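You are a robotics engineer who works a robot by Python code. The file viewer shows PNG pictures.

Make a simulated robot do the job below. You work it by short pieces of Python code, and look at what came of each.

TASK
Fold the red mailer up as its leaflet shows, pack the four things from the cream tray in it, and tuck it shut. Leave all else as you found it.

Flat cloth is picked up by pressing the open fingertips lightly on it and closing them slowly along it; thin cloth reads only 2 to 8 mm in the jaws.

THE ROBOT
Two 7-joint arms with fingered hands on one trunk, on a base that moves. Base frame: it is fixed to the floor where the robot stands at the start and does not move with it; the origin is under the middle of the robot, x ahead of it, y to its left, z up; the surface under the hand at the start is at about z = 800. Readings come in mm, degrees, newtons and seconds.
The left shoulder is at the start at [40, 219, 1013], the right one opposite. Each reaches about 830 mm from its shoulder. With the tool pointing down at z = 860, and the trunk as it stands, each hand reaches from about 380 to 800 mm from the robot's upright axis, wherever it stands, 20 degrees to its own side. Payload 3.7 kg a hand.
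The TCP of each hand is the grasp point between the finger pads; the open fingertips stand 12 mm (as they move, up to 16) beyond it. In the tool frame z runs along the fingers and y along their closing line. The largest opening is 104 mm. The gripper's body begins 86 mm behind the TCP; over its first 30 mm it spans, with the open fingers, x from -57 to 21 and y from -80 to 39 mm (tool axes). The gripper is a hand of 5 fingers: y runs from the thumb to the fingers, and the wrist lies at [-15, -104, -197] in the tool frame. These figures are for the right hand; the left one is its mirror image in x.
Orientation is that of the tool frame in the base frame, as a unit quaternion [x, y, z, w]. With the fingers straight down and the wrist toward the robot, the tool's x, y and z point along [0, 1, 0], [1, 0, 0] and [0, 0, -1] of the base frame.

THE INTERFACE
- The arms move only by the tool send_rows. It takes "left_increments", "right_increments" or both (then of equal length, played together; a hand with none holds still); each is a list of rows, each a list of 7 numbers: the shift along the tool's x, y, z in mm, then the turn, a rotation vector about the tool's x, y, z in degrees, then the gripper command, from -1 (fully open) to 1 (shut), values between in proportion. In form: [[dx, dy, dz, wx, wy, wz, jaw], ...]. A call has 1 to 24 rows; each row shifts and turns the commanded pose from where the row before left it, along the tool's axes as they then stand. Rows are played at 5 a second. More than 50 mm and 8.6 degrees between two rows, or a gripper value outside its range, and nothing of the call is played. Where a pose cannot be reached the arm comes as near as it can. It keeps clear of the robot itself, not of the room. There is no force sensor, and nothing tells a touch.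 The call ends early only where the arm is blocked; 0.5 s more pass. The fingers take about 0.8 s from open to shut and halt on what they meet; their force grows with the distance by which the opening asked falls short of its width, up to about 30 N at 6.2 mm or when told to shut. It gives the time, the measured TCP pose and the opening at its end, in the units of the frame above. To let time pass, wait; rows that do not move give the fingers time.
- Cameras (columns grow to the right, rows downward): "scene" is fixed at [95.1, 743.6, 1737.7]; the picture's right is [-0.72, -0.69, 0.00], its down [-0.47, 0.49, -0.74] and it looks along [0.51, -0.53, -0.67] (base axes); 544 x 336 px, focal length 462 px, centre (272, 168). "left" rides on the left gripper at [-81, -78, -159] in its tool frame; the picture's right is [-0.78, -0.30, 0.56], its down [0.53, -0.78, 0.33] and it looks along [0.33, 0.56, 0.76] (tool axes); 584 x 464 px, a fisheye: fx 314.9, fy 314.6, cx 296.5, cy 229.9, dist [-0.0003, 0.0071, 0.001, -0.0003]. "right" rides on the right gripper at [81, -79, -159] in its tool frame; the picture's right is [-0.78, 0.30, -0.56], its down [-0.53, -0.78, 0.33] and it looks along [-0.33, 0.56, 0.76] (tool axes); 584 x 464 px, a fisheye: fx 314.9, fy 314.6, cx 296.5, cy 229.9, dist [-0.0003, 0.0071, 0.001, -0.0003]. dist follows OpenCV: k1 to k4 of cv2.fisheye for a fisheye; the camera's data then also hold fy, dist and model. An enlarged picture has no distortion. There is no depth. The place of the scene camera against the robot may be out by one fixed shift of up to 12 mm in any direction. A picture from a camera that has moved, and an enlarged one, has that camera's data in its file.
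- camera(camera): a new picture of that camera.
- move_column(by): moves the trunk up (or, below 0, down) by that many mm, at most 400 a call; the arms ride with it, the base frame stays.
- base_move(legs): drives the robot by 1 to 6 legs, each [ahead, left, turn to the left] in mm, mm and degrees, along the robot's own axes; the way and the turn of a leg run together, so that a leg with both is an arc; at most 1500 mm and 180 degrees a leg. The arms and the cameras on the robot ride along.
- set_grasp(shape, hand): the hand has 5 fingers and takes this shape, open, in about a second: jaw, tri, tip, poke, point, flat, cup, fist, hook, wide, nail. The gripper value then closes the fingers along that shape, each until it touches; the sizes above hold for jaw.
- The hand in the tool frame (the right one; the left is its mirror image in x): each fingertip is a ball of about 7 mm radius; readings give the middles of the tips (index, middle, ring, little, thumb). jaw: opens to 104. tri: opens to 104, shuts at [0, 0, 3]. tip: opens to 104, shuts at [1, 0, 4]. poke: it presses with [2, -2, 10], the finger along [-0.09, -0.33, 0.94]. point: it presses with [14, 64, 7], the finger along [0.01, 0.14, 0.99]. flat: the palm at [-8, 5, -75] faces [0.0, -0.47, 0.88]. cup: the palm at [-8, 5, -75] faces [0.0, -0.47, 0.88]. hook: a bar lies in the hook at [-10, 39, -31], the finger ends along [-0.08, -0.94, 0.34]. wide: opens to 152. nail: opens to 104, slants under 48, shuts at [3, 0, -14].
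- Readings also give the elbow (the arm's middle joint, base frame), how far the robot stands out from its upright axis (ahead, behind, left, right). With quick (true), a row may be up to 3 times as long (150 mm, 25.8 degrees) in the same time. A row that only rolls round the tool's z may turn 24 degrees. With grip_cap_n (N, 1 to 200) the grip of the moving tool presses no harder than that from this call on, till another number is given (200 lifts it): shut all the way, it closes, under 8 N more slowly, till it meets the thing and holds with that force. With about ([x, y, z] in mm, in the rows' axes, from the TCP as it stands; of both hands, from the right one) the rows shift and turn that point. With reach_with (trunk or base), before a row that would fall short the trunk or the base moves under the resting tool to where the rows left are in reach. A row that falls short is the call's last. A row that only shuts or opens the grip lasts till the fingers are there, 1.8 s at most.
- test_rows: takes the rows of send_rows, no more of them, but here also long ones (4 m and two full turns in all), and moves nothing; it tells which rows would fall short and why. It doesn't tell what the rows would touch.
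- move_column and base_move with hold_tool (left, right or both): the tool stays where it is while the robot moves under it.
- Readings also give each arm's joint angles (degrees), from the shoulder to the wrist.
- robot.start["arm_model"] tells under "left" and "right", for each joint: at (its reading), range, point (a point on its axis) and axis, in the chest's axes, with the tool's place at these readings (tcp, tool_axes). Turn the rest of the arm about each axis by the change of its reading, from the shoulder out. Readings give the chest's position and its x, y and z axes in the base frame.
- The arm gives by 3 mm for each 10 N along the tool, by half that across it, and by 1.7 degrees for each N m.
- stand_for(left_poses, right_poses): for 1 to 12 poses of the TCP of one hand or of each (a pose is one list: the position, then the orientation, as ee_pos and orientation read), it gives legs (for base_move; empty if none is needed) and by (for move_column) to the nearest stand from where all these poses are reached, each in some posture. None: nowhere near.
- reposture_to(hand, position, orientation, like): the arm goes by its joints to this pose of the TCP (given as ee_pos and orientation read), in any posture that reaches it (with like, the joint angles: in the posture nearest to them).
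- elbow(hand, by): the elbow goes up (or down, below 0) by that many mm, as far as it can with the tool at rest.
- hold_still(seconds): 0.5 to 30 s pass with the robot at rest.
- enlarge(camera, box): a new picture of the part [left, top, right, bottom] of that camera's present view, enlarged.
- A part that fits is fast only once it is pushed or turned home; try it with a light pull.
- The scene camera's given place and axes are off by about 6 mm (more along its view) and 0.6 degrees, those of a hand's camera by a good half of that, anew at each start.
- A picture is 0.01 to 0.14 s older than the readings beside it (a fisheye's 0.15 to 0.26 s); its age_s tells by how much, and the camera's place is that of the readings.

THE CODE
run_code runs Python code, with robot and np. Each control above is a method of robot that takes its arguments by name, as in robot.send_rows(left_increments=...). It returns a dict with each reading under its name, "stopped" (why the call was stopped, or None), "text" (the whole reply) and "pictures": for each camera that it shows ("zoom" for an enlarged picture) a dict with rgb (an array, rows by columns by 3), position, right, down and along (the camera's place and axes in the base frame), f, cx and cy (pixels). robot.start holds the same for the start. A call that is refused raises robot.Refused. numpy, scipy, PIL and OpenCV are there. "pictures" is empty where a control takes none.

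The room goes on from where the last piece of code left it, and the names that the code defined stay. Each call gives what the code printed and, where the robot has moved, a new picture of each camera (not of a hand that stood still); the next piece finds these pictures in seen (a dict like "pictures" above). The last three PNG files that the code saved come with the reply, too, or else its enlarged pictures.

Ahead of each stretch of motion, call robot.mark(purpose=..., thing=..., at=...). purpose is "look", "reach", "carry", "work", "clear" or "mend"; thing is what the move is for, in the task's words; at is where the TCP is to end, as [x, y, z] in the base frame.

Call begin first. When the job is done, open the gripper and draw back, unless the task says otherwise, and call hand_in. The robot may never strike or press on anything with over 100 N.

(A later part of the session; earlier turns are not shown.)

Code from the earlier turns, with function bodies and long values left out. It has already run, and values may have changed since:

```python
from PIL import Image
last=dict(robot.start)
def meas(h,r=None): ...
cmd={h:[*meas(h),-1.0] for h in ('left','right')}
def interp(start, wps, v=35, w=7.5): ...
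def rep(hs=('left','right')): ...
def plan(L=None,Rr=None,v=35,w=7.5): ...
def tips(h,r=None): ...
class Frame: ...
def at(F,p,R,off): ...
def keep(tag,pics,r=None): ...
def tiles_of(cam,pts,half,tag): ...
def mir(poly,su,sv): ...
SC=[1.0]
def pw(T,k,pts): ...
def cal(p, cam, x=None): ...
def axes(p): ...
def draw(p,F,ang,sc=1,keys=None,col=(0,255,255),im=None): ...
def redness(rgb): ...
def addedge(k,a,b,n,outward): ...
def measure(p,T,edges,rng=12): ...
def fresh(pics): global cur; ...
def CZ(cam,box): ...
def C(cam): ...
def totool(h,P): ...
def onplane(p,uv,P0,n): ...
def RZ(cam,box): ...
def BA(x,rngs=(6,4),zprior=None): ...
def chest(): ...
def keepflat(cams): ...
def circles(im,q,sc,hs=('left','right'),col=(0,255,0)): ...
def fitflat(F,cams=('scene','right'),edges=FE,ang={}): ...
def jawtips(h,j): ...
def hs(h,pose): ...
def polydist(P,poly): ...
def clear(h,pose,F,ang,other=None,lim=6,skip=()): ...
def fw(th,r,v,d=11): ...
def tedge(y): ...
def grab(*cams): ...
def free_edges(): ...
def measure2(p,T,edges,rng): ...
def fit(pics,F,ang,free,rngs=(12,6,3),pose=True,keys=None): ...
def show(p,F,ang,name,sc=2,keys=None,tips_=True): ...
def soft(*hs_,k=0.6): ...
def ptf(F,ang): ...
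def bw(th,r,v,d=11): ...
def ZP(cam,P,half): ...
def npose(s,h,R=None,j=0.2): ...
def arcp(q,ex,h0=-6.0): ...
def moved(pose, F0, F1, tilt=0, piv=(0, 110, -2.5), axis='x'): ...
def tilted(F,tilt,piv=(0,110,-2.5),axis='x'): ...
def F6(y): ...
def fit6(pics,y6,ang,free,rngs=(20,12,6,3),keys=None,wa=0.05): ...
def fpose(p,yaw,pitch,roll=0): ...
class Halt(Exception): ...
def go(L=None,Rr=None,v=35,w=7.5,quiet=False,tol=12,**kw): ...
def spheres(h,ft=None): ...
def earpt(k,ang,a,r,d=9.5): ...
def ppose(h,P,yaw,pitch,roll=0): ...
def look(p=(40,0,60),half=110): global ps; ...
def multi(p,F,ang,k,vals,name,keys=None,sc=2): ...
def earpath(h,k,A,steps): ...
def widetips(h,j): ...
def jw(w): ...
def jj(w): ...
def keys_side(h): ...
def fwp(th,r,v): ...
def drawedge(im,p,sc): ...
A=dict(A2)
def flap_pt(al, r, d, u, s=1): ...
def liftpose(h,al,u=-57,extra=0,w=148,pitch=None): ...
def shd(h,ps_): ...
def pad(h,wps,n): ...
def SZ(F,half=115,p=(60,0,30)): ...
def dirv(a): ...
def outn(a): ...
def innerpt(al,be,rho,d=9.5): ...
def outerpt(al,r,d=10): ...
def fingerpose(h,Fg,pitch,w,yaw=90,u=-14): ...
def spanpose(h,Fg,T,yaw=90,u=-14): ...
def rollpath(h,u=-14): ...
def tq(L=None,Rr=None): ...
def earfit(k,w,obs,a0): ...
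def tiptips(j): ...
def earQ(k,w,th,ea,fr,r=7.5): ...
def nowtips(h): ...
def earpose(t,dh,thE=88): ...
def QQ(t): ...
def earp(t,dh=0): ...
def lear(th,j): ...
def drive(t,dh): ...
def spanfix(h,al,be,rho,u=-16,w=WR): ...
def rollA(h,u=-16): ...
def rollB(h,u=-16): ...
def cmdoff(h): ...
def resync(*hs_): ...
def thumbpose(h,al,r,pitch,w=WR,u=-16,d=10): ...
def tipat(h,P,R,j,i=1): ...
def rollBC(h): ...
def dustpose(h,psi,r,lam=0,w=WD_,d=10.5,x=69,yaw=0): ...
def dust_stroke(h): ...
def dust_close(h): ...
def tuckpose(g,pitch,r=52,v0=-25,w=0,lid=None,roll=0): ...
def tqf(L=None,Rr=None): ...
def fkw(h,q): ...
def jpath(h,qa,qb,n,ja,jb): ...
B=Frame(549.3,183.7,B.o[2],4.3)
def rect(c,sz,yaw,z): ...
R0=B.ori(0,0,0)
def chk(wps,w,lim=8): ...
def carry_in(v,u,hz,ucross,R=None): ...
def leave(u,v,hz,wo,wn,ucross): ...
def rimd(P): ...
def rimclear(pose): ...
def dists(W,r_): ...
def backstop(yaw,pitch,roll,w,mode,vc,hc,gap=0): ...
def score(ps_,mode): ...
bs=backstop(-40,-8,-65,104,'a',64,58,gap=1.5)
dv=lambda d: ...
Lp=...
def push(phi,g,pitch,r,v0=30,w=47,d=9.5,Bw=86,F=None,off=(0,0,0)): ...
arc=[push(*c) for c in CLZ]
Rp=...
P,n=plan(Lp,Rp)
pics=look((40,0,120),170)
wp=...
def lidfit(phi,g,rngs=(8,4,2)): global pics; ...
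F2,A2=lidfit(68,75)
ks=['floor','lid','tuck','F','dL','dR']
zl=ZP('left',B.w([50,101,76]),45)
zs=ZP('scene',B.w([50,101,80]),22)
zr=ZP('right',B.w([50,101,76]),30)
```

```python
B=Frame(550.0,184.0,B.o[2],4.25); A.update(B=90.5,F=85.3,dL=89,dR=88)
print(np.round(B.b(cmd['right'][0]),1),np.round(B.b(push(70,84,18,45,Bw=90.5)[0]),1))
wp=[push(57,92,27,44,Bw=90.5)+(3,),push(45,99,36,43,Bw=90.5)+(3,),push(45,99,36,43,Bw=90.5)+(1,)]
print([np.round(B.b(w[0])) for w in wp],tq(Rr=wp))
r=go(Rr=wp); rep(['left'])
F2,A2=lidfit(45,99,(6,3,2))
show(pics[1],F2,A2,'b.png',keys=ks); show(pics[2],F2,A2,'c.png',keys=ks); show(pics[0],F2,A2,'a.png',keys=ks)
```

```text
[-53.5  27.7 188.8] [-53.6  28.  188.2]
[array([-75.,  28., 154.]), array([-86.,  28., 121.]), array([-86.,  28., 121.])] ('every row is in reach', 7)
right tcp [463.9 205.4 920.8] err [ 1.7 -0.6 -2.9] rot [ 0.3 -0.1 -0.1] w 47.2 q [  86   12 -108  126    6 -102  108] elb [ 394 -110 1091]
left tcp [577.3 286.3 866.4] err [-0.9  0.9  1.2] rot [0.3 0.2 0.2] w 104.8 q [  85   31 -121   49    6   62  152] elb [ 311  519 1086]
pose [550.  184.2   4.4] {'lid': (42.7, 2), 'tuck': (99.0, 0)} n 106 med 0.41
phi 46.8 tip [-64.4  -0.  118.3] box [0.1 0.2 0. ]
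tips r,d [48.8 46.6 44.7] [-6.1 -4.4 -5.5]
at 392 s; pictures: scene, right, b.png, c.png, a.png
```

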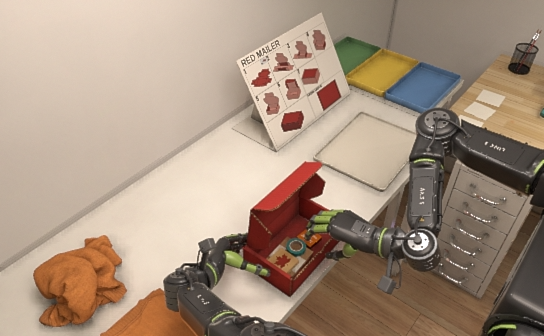

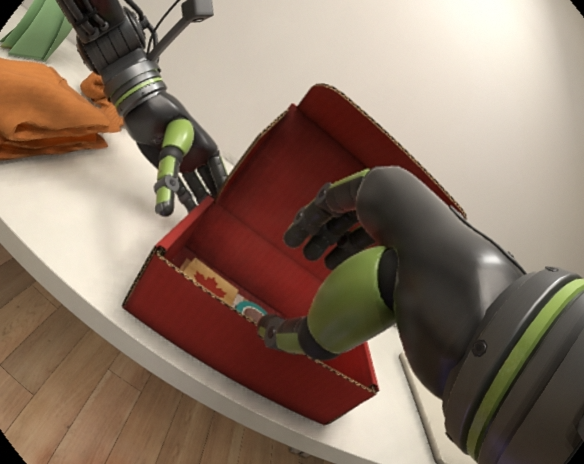

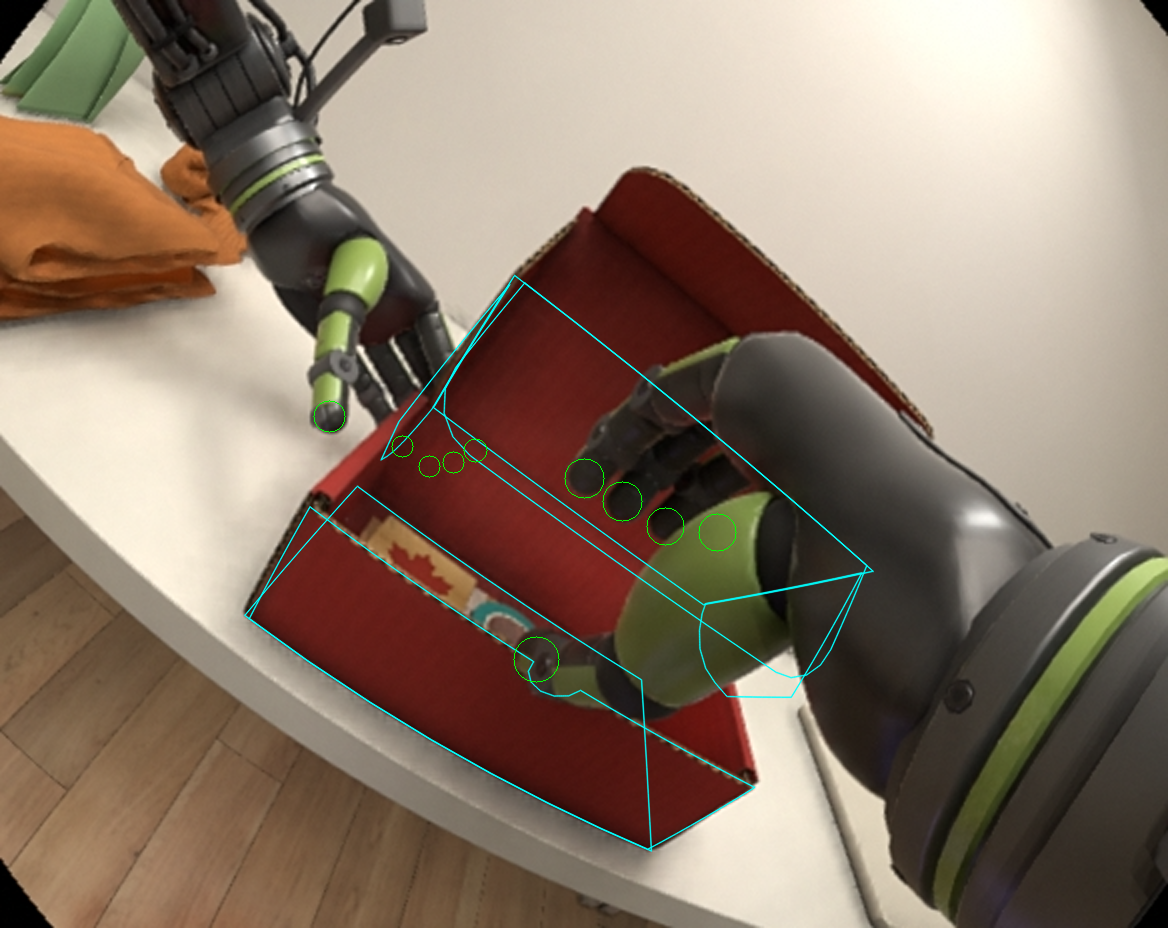

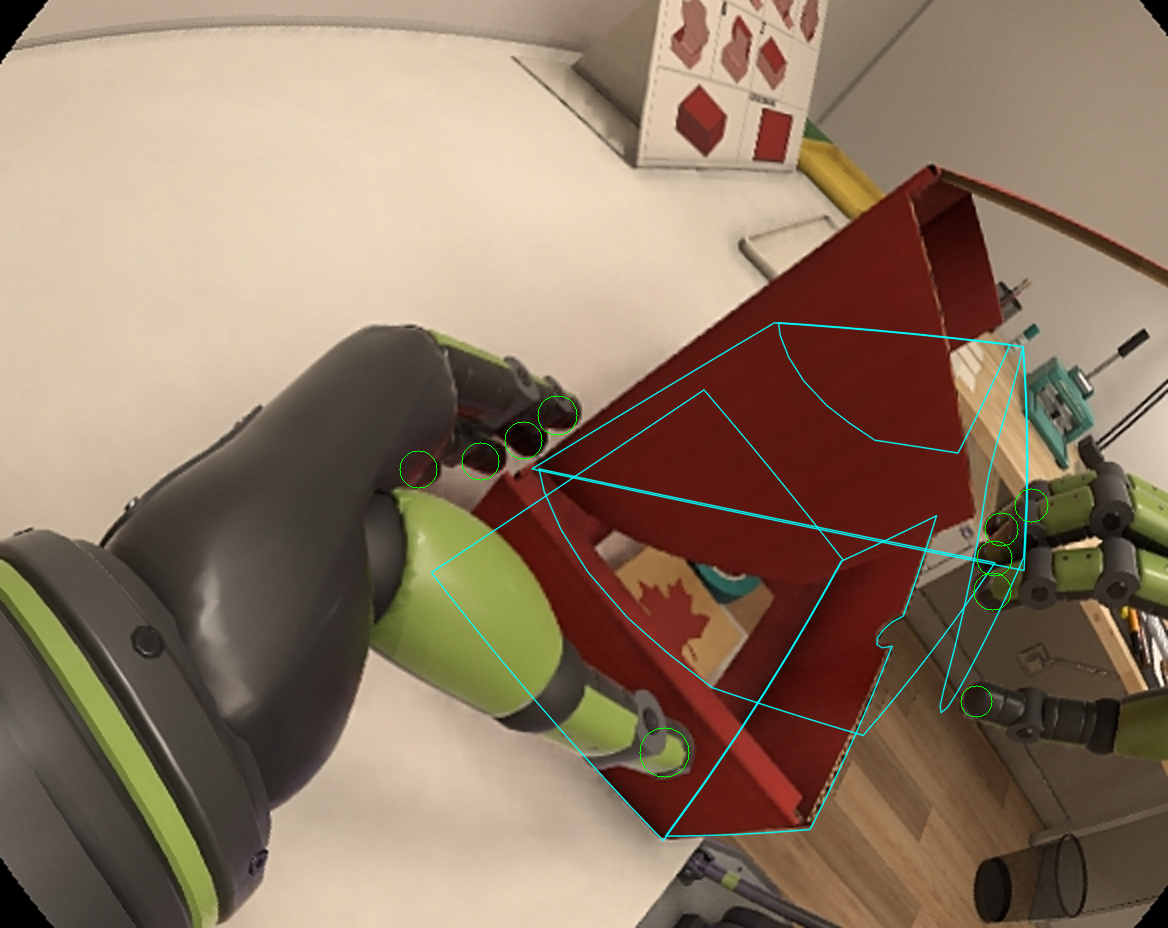

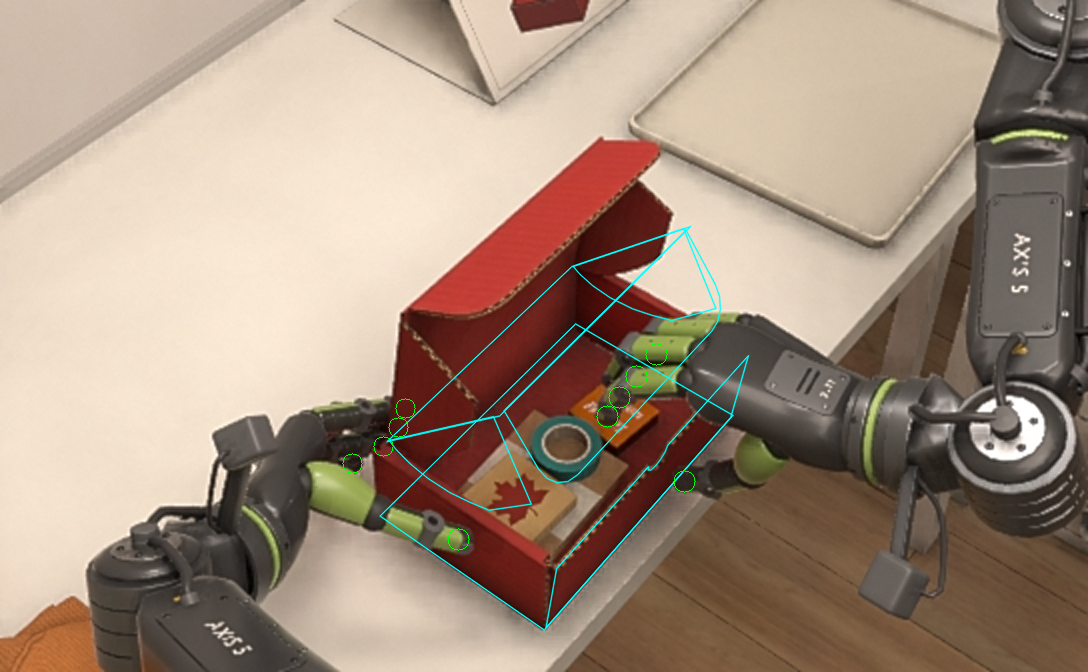

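```python
pics=look((30,0,130),150)
F2,A2=fit(pics,B,{**A,'B':88,'lid':12,'tuck':58},['lid','tuck','B','dL','dR'],keys=['floor','B','lid','tuck','dL','dR','oR','F','oL'],rngs=(10,5,2))
zs=ZP('scene',B.w([45,-101,82]),20); zl=ZP('left',B.w([50,101,76]),45)
Image.fromarray(zs['rgb']).resize((1088,672),Image.BICUBIC).save('a.png')
show(pics[0],F2,A2,'b.png',keys=ks); show(pics[2],F2,A2,'c.png',keys=ks)
```

```text
pose [550.  184.1   4.3] {'lid': (7.4, 28), 'tuck': (55.3, 32), 'B': (90.3, 2), 'dL': (87.5, 21), 'dR': (86.0, 14)} n 208 med 0.34
at 392 s; pictures: a.png, b.png, c.png
```

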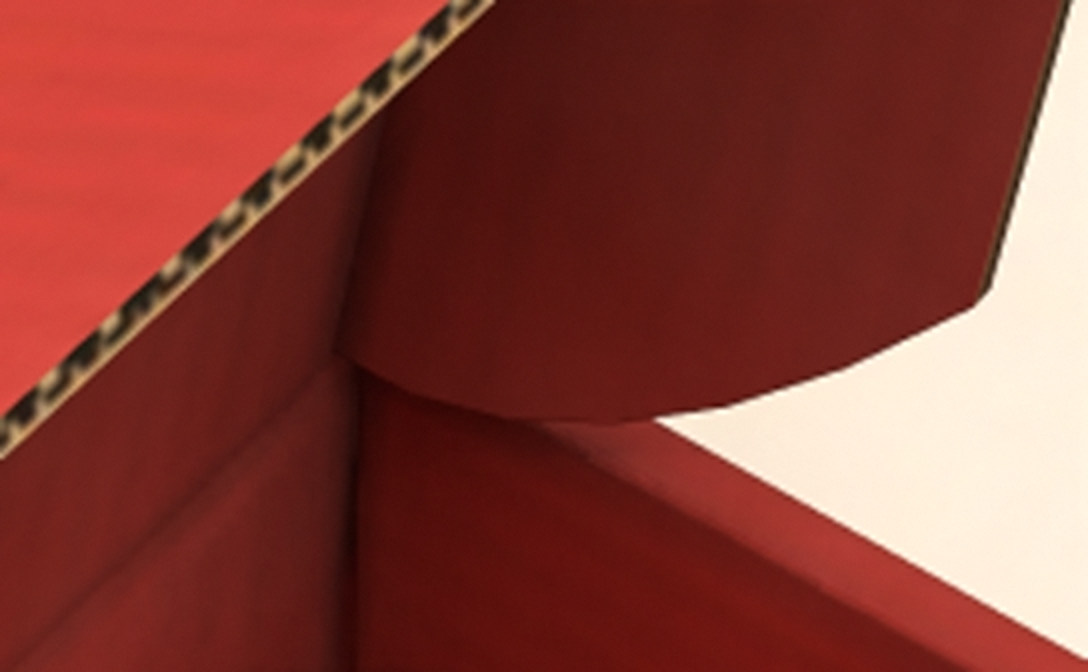

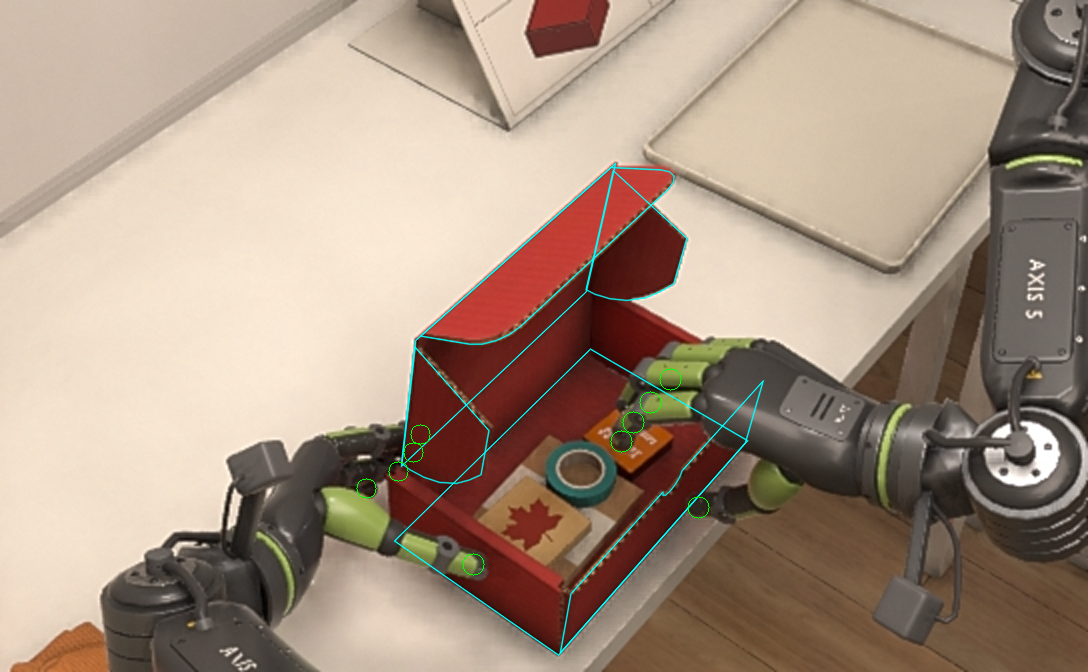

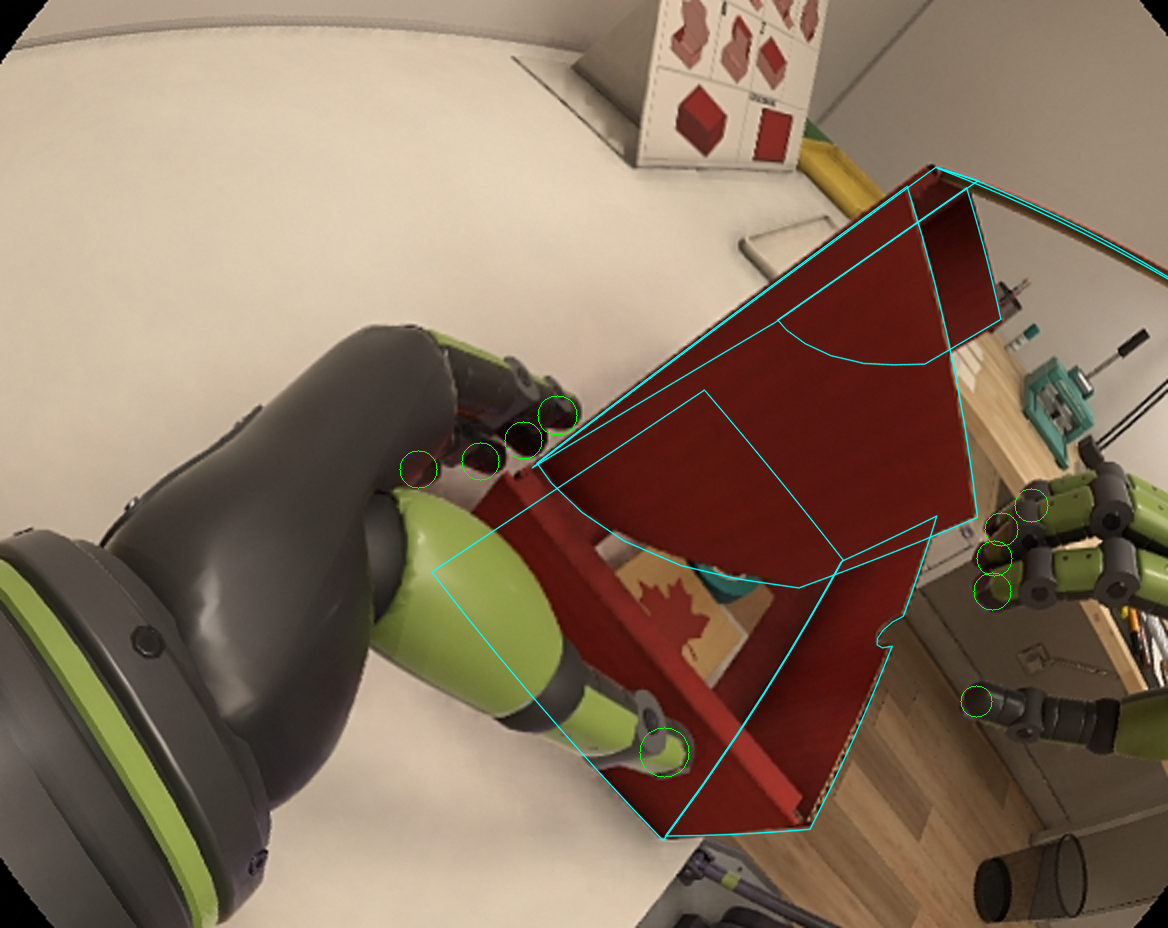

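```python
from scipy.optimize import brentq
A.update(B=90.3,lid=7.4,tuck=55.3,dL=88,dR=86.5)
def cg(phi,g,r,pitch=None,dt=10.5,df=9.5,v0=26,w=47,Bw=90.3,off=(0,0,0),info=False):
    T=ptf(B,{**A,'B':Bw,'lid':180-phi-Bw,'tuck':g}); P=pw(T,'tuck',[[276.5+r/SC[0],v0/SC[0],-dt]])[0]; ft=widetips('right',jw(w)); m=(ft[0]+ft[1])/2
    def loc(p): R=B.ori(0,p,0); return (P+R.apply(m-ft[4])-T['lid'][1])@T['lid'][0]
    if pitch is None:
        p0=90-phi; pitch=brentq(lambda p:loc(p)[2]+df,p0-85,p0+15)
    R=B.ori(0,pitch,0); l=loc(pitch)
    if info: print('phi',phi,'g',g,'pitch',round(pitch,1),'finger s',round(276.5*SC[0]-l[0],1),'gap',round(-l[2]-9.5,1),'tcp',np.round(B.b(P-R.apply(ft[4]))),'tip',np.round(B.b(pw(T,'tuck',[[341.5,0,-2.5]])[0])[[0,2]]),end=' ')
    return (P-R.apply(ft[4])+dv(off),R,jw(w))
G=[(82.3,55.3,39,-10),(77,68,39,-10),(72,84,39,-10),(68,92,39,None),(62,96,39,None),(55,98,39,None),(45,100,39,None),(35,104,39,None),(28,105,39,None),(22,101,38,None)]
arc=[]
for c in G:
    ps_=cg(*c,info=True); arc.append(ps_); a={**A,'lid':180-c[0]-90.3,'tuck':c[1]}; print(clear('right',ps_,B,a,cmd['left'],lim=5))
Rp=[(B.w([-88,27,190]),B.ori(0,20,0),jw(47)),(B.w([-66,26,262]),B.ori(0,4,0),jw(47)),(B.w([-8,26,278]),B.ori(0,-6,0),jw(47)),(B.w([40,26,266]),B.ori(0,-10,0),jw(47)),cg(82.3,55.3,39,-10,dt=17)+(2,)]
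print(tqf(Rr=Rp+arc))
for q in interp(cmd['right'],Rp): print(np.round(B.b(q[0])),clear('right',q,B,A,cmd['left'],lim=10))
```

```text
phi 82.3 g 55.3 pitch -10 finger s -10.6 gap 22.9 tcp [ 52.  31. 227.] tip [ -6. 234.] tuck/thumb40:-0
phi 77 g 68 pitch -10 finger s 1.2 gap 14.7 tcp [ 33.  31. 214.] tip [-25. 213.] tuck/thumb40:0
phi 72 g 84 pitch -10 finger s 15.9 gap 7.0 tcp [ 18.  31. 196.] tip [-36. 186.] tuck/thumb40:-0
phi 68 g 92 pitch -15.0 finger s 29.3 gap 0.0 tcp [  9.  31. 182.] tip [-41. 170.] lid/index0:-1 tuck/thumb40:-0
phi 62 g 96 pitch -8.2 finger s 31.4 gap -0.0 tcp [ -1.  31. 173.] tip [-49. 154.] lid/index0:-1 tuck/thumb40:0
phi 55 g 98 pitch -0.9 finger s 32.5 gap 0.0 tcp [-12.  31. 163.] tip [-57. 138.] lid/index0:-1 tuck/thumb40:-0
phi 45 g 100 pitch 9.3 finger s 33.7 gap 0.0 tcp [-26.  31. 146.] tip [-65. 114.] lid/index0:-1 tuck/thumb40:0
phi 35 g 104 pitch 19.4 finger s 36.4 gap 0.0 tcp [-36.  30. 127.] tip [-66.  88.] lid/index0:-1 tuck/thumb40:0
phi 28 g 105 pitch 26.3 finger s 37.2 gap -0.0 tcp [-41.  30. 114.] tip [-66.  71.] lid/index0:-0 tuck/thumb40:0
phi 22 g 101 pitch 30.6 finger s 35.6 gap -0.0 tcp [-47.  30. 103.] tip [-70.  58.] lid/index0:-0 tuck/thumb40:-0
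('every row is in reach', 22)
[-87.  28. 144.] 
[-87.  27. 167.] 
[-88.  27. 190.] 
[-81.  27. 214.] 
[-73.  26. 238.] 
[-66.  26. 262.] 
[-37.  26. 270.] 
[ -8.  26. 278.] 
[ 16.  26. 272.] 
[ 40.  26. 266.] 
[ 47.  28. 249.] 
[ 55.  31. 232.] tuck/thumb40:7
at 392 s; pictures: scene
```

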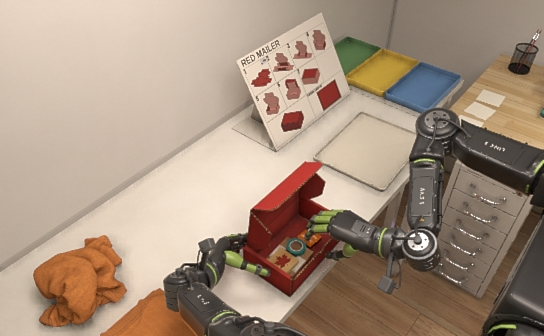

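```python
W_=42
G=[(82.3,56,38,-8),(77,69,38,-8),(72,84,38,-8),(68,91,38,None),(63,95,38,None),(57,98,38,None),(46,100,38,None),(36,104,38,None),(28,105,38,None),(22,101,37,None)]
arc=[]
for c in G:
    ps_=cg(*c,w=W_,info=True); arc.append(ps_); print()
Rp=[(B.w([-88,27,190]),B.ori(0,20,0),jw(45)),(B.w([-66,26,262]),B.ori(0,4,0),jw(43)),(B.w([-8,26,278]),B.ori(0,-5,0),jw(W_)),(B.w([38,28,266]),B.ori(0,-8,0),jw(W_)),cg(82.3,55.3,38,-8,dt=16,w=W_)+(2,)]
wp=Rp+[arc[0]+(1,),arc[1]+(1,),arc[2]+(2,),arc[3]+(2,),arc[3]+(1,)]
print(tq(Rr=wp))
robot.mark(purpose='mend',thing='lid of the red mailer (fingers slipped off the tuck)',at=list(map(float,arc[3][0])))
r=go(Rr=wp,v=42,w=8.2); rep(['left'])
F2,A2=lidfit(68,91)
show(pics[1],F2,A2,'b.png',keys=ks); show(pics[2],F2,A2,'c.png',keys=ks); show(pics[0],F2,A2,'a.png',keys=ks)
```

```text
phi 82.3 g 56 pitch -8 finger s -13.2 gap 19.3 tcp [ 50.  30. 227.] tip [ -6. 233.] 
phi 77 g 69 pitch -8 finger s -1.6 gap 11.5 tcp [ 31.  30. 215.] tip [-25. 212.] 
phi 72 g 84 pitch -8 finger s 11.9 gap 4.5 tcp [ 17.  30. 198.] tip [-36. 186.] 
phi 68 g 91 pitch -10.2 finger s 21.7 gap -0.0 tcp [  8.  30. 186.] tip [-42. 171.] 
phi 63 g 95 pitch -4.1 finger s 23.5 gap -0.0 tcp [ -1.  30. 178.] tip [-48. 157.] 
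phi 57 g 98 pitch 2.4 finger s 25.1 gap 0.0 tcp [-11.  30. 169.] tip [-54. 142.] 
phi 46 g 100 pitch 13.6 finger s 26.2 gap -0.0 tcp [-28.  30. 151.] tip [-64. 116.] 
phi 36 g 104 pitch 23.8 finger s 28.8 gap -0.0 tcp [-38.  30. 132.] tip [-66.  90.] 
phi 28 g 105 pitch 31.7 finger s 29.6 gap -0.0 tcp [-45.  29. 116.] tip [-66.  71.] 
phi 22 g 101 pitch 35.7 finger s 28.4 gap -0.0 tcp [-51.  29. 105.] tip [-70.  58.] 
('every row is in reach', 17)
right tcp [554.8 213.8 989.8] err [-1.1 -1.1  0.4] rot [ 0.1 -0.3  0.1] w 42.5 q [ 94   8 -79  78  67 -88  59] elb [ 390  -88 1142]
left tcp [576.9 286.4 866.3] err [-1.3  1.   1.1] rot [0.3 0.2 0.2] w 104.8 q [  85   31 -121   49    5   62  152] elb [ 311  523 1083]
pose [549.7 183.8   4. ] {'lid': (24.7, 24), 'tuck': (82.8, 13)} n 161 med 0.28
phi 65.0 tip [-49.8   0.  174.1] box [-0.4 -0.2  0. ]
tips r,d [-16.3 -18.  -23.9] [19.  19.3 18.2]
at 396 s; pictures: scene, right, b.png, c.png, a.png
```

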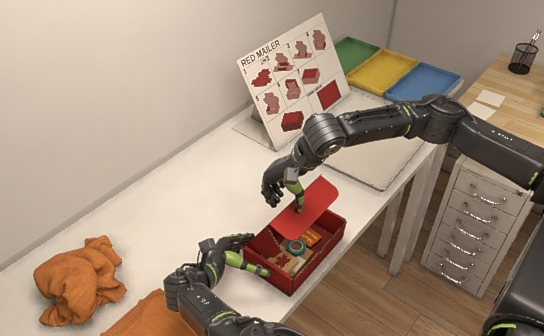

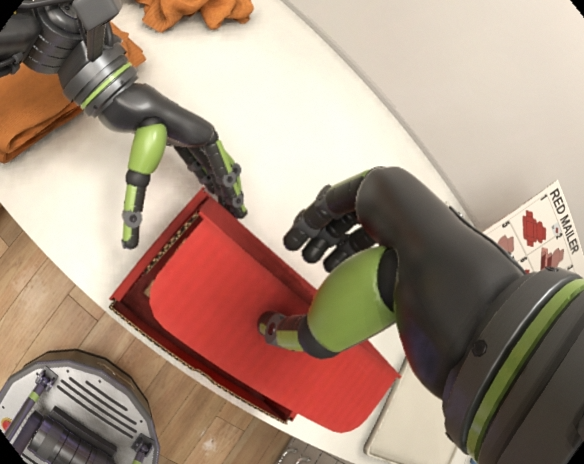

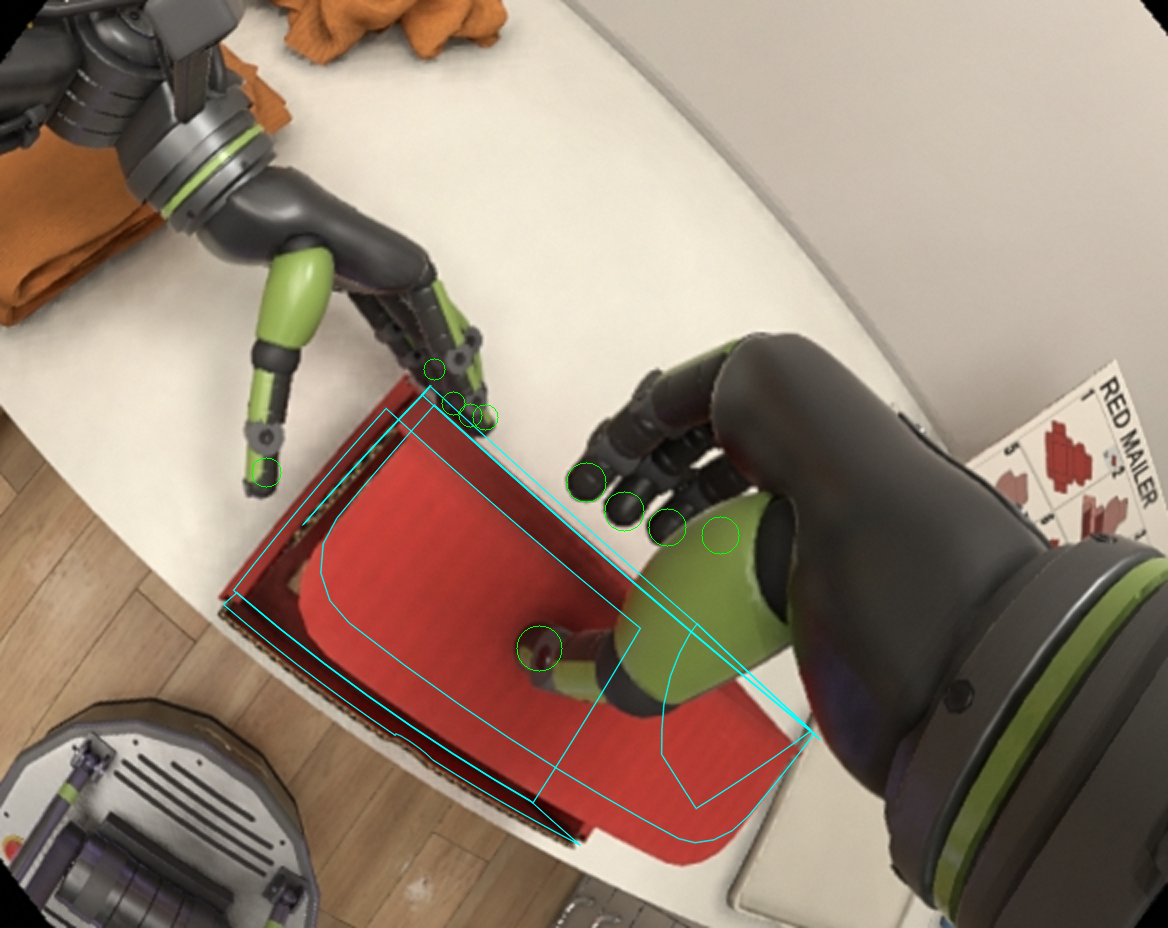

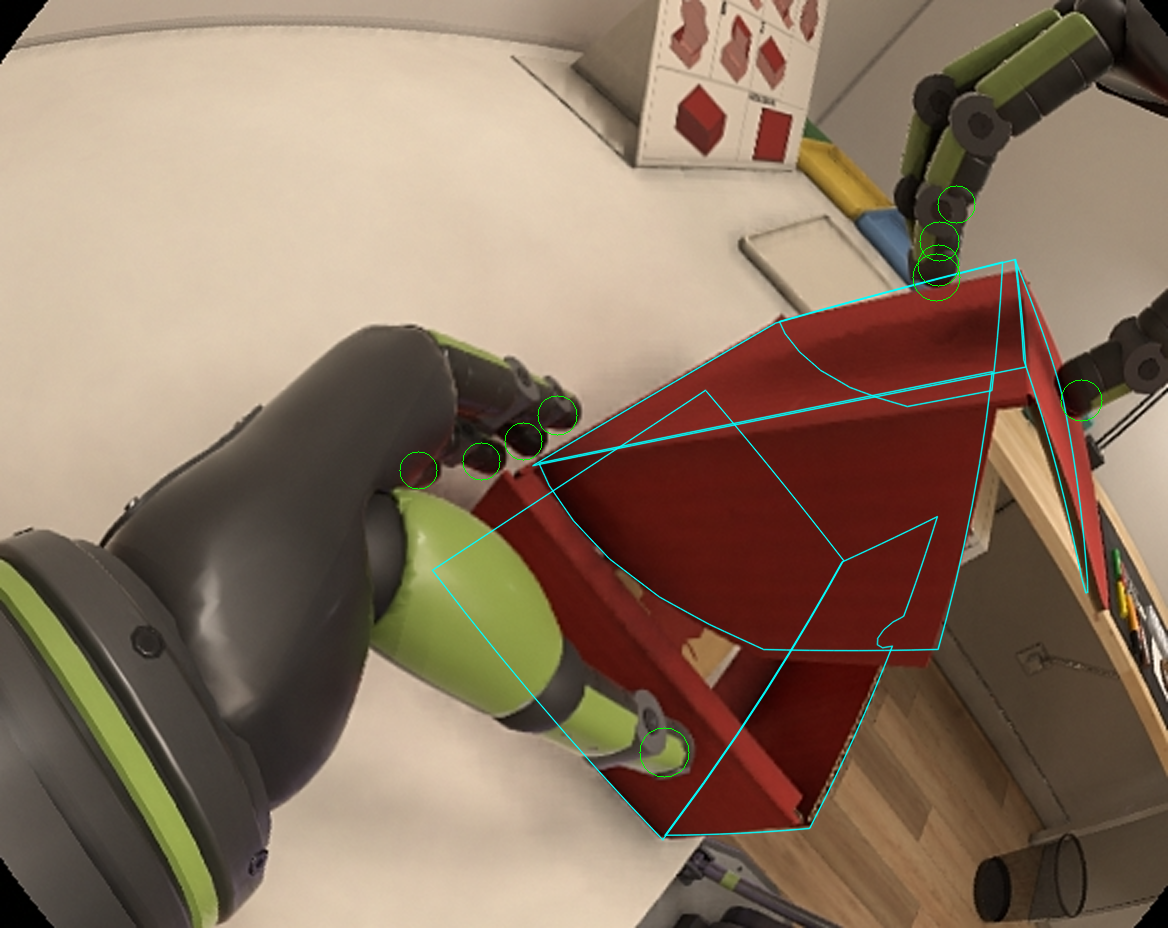

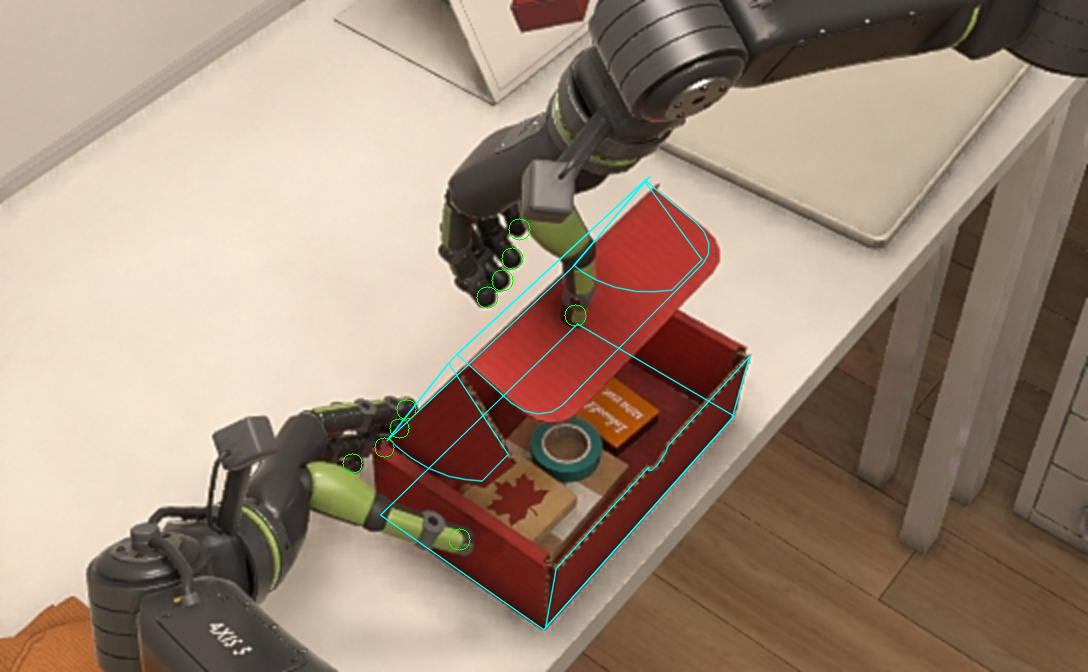

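```python
def lidfit(phi,g,rngs=(6,3,2),free=['lid','tuck']):
    global pics
    pics=look((20,0,110),150)
    F2,A2=fit(pics,B,{**A,'lid':180-phi-A['B'],'tuck':g},free,keys=['floor','B','lid','tuck','dL','dR','oR','F','oL'],rngs=rngs)
    T=ptf(F2,A2); print('phi',round(180-A2['B']-A2['lid'],1),'tip',np.round(F2.b(pw(T,'tuck',[[341.5,0,-2.5]])[0]),1),'box',np.round(B.b(F2.o),1))
    ft=meas('right')[0]+meas('right')[1].apply(np.array(last['right_fingertips']))
    loc=(ft[4]-T['tuck'][1])@T['tuck'][0]; l2=(ft[:3]-T['lid'][1])@T['lid'][0]
    print('thumb r,d',np.round([loc[0]-276.5*SC[0],-loc[2]],1),'fingers s',np.round(276.5*SC[0]-l2[:,0],1),'d',np.round(-l2[:,2],1))
    return F2,A2
F2,A2=lidfit(61,77)
show(pics[2],F2,A2,'c.png',keys=ks); show(pics[0],F2,A2,'a.png',keys=ks)
zl=ZP('left',B.w([50,101,76]),45); Image.fromarray(zl['rgb']).resize((876,876),Image.BICUBIC).save('b.png')
```

```text
pose [549.7 183.9   4.2] {'lid': (28.3, 25), 'tuck': (73.3, 34)} n 197 med 0.28
phi 61.4 tip [-58.8  -0.  176.6] box [-0.3 -0.1  0. ]
thumb r,d [26.4  7.5] fingers s [22.3 23.  23. ] d [21.2 22.8 28.7]
at 396 s; pictures: c.png, a.png, b.png
```

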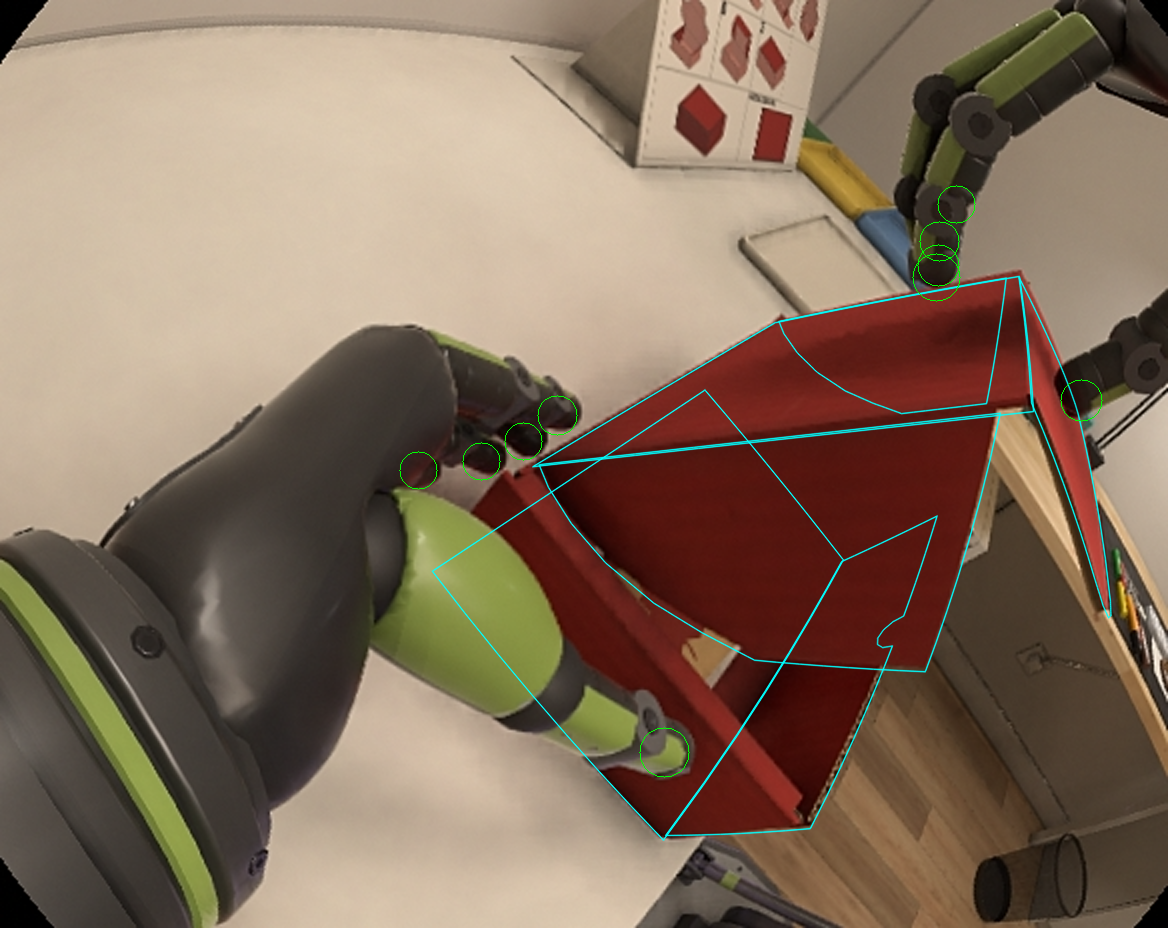

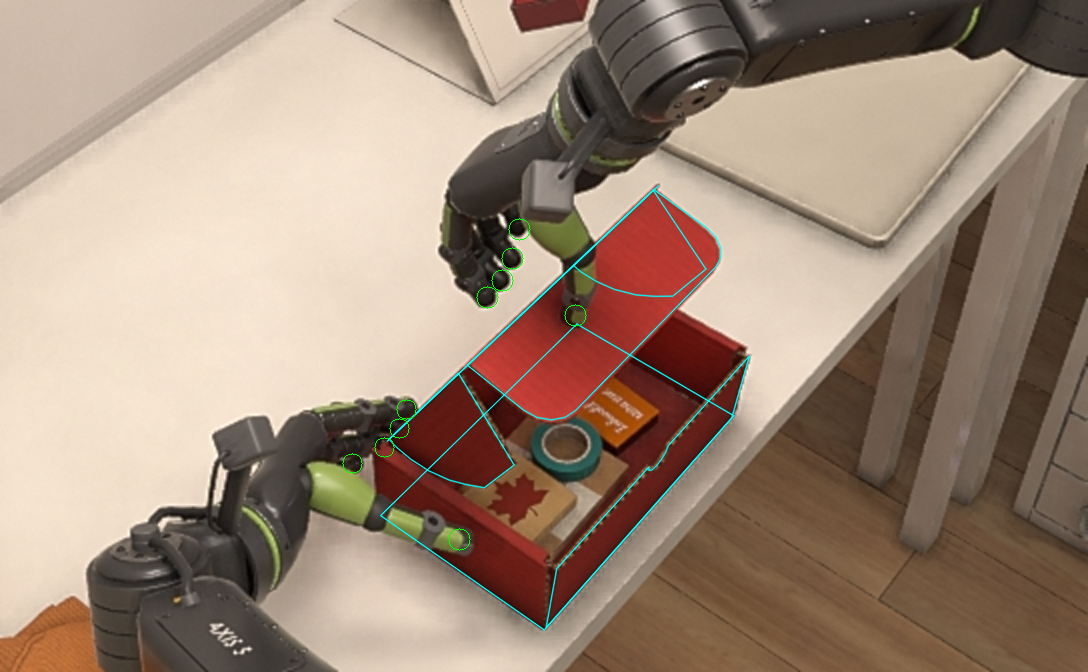

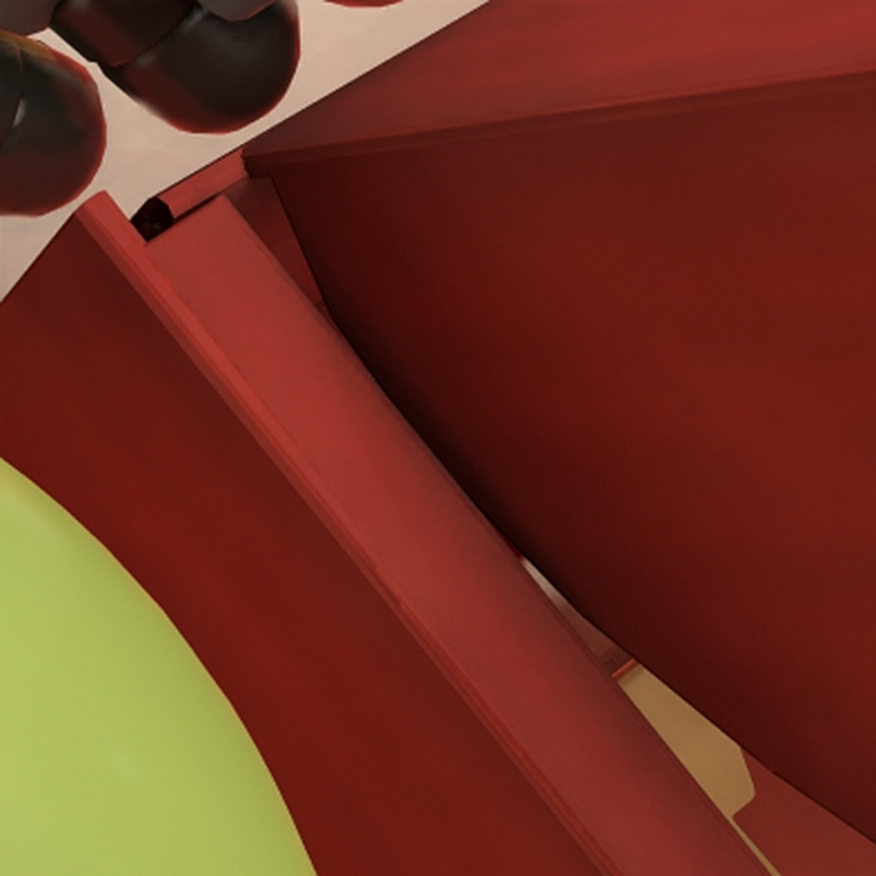

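```python
wp=[cg(60,90,37,w=W_,dt=9,info=True)+(2,),cg(54,96,38,w=W_,dt=9,info=True)+(3,)]; wp.append(wp[-1][:3]+(1,))
print(tq(Rr=wp))
robot.mark(purpose='work',thing='lid of the red mailer',at=list(map(float,arc[-1][0])))
r=go(Rr=wp); rep(['left'])
F2,A2=lidfit(55,94)
show(pics[1],F2,A2,'b.png',keys=ks); show(pics[2],F2,A2,'c.png',keys=ks); show(pics[0],F2,A2,'a.png',keys=ks)
```

```text
phi 60 g 90 pitch -4.3 finger s 24.3 gap 0.0 tcp [ -6.  30. 176.] tip [-55. 156.] phi 54 g 96 pitch 4.8 finger s 25.7 gap 0.0 tcp [-16.  30. 165.] tip [-59. 137.] ('every row is in reach', 6)
right tcp [530.2 212.2 968.9] err [-1.8 -0.8  1.3] rot [0.  0.1 0.1] w 43.9 q [ 91  14 -84  99  52 -85  76] elb [ 388 -122 1130]
left tcp [576.8 286.3 866.3] err [-1.4  0.9  1.1] rot [0.3 0.2 0.2] w 104.8 q [  85   31 -121   48    5   62  152] elb [ 312  519 1078]
pose [550.1 183.8   4.1] {'lid': (37.3, 41), 'tuck': (89.3, 9)} n 205 med 0.21
phi 52.4 tip [-65.8   0.  139.5] box [ 0.1 -0.2  0. ]
thumb r,d [35.8  9.5] fingers s [23.2 24.3 24.3] d [11.  12.3 18. ]
at 397 s; pictures: scene, right, b.png, c.png, a.png
```

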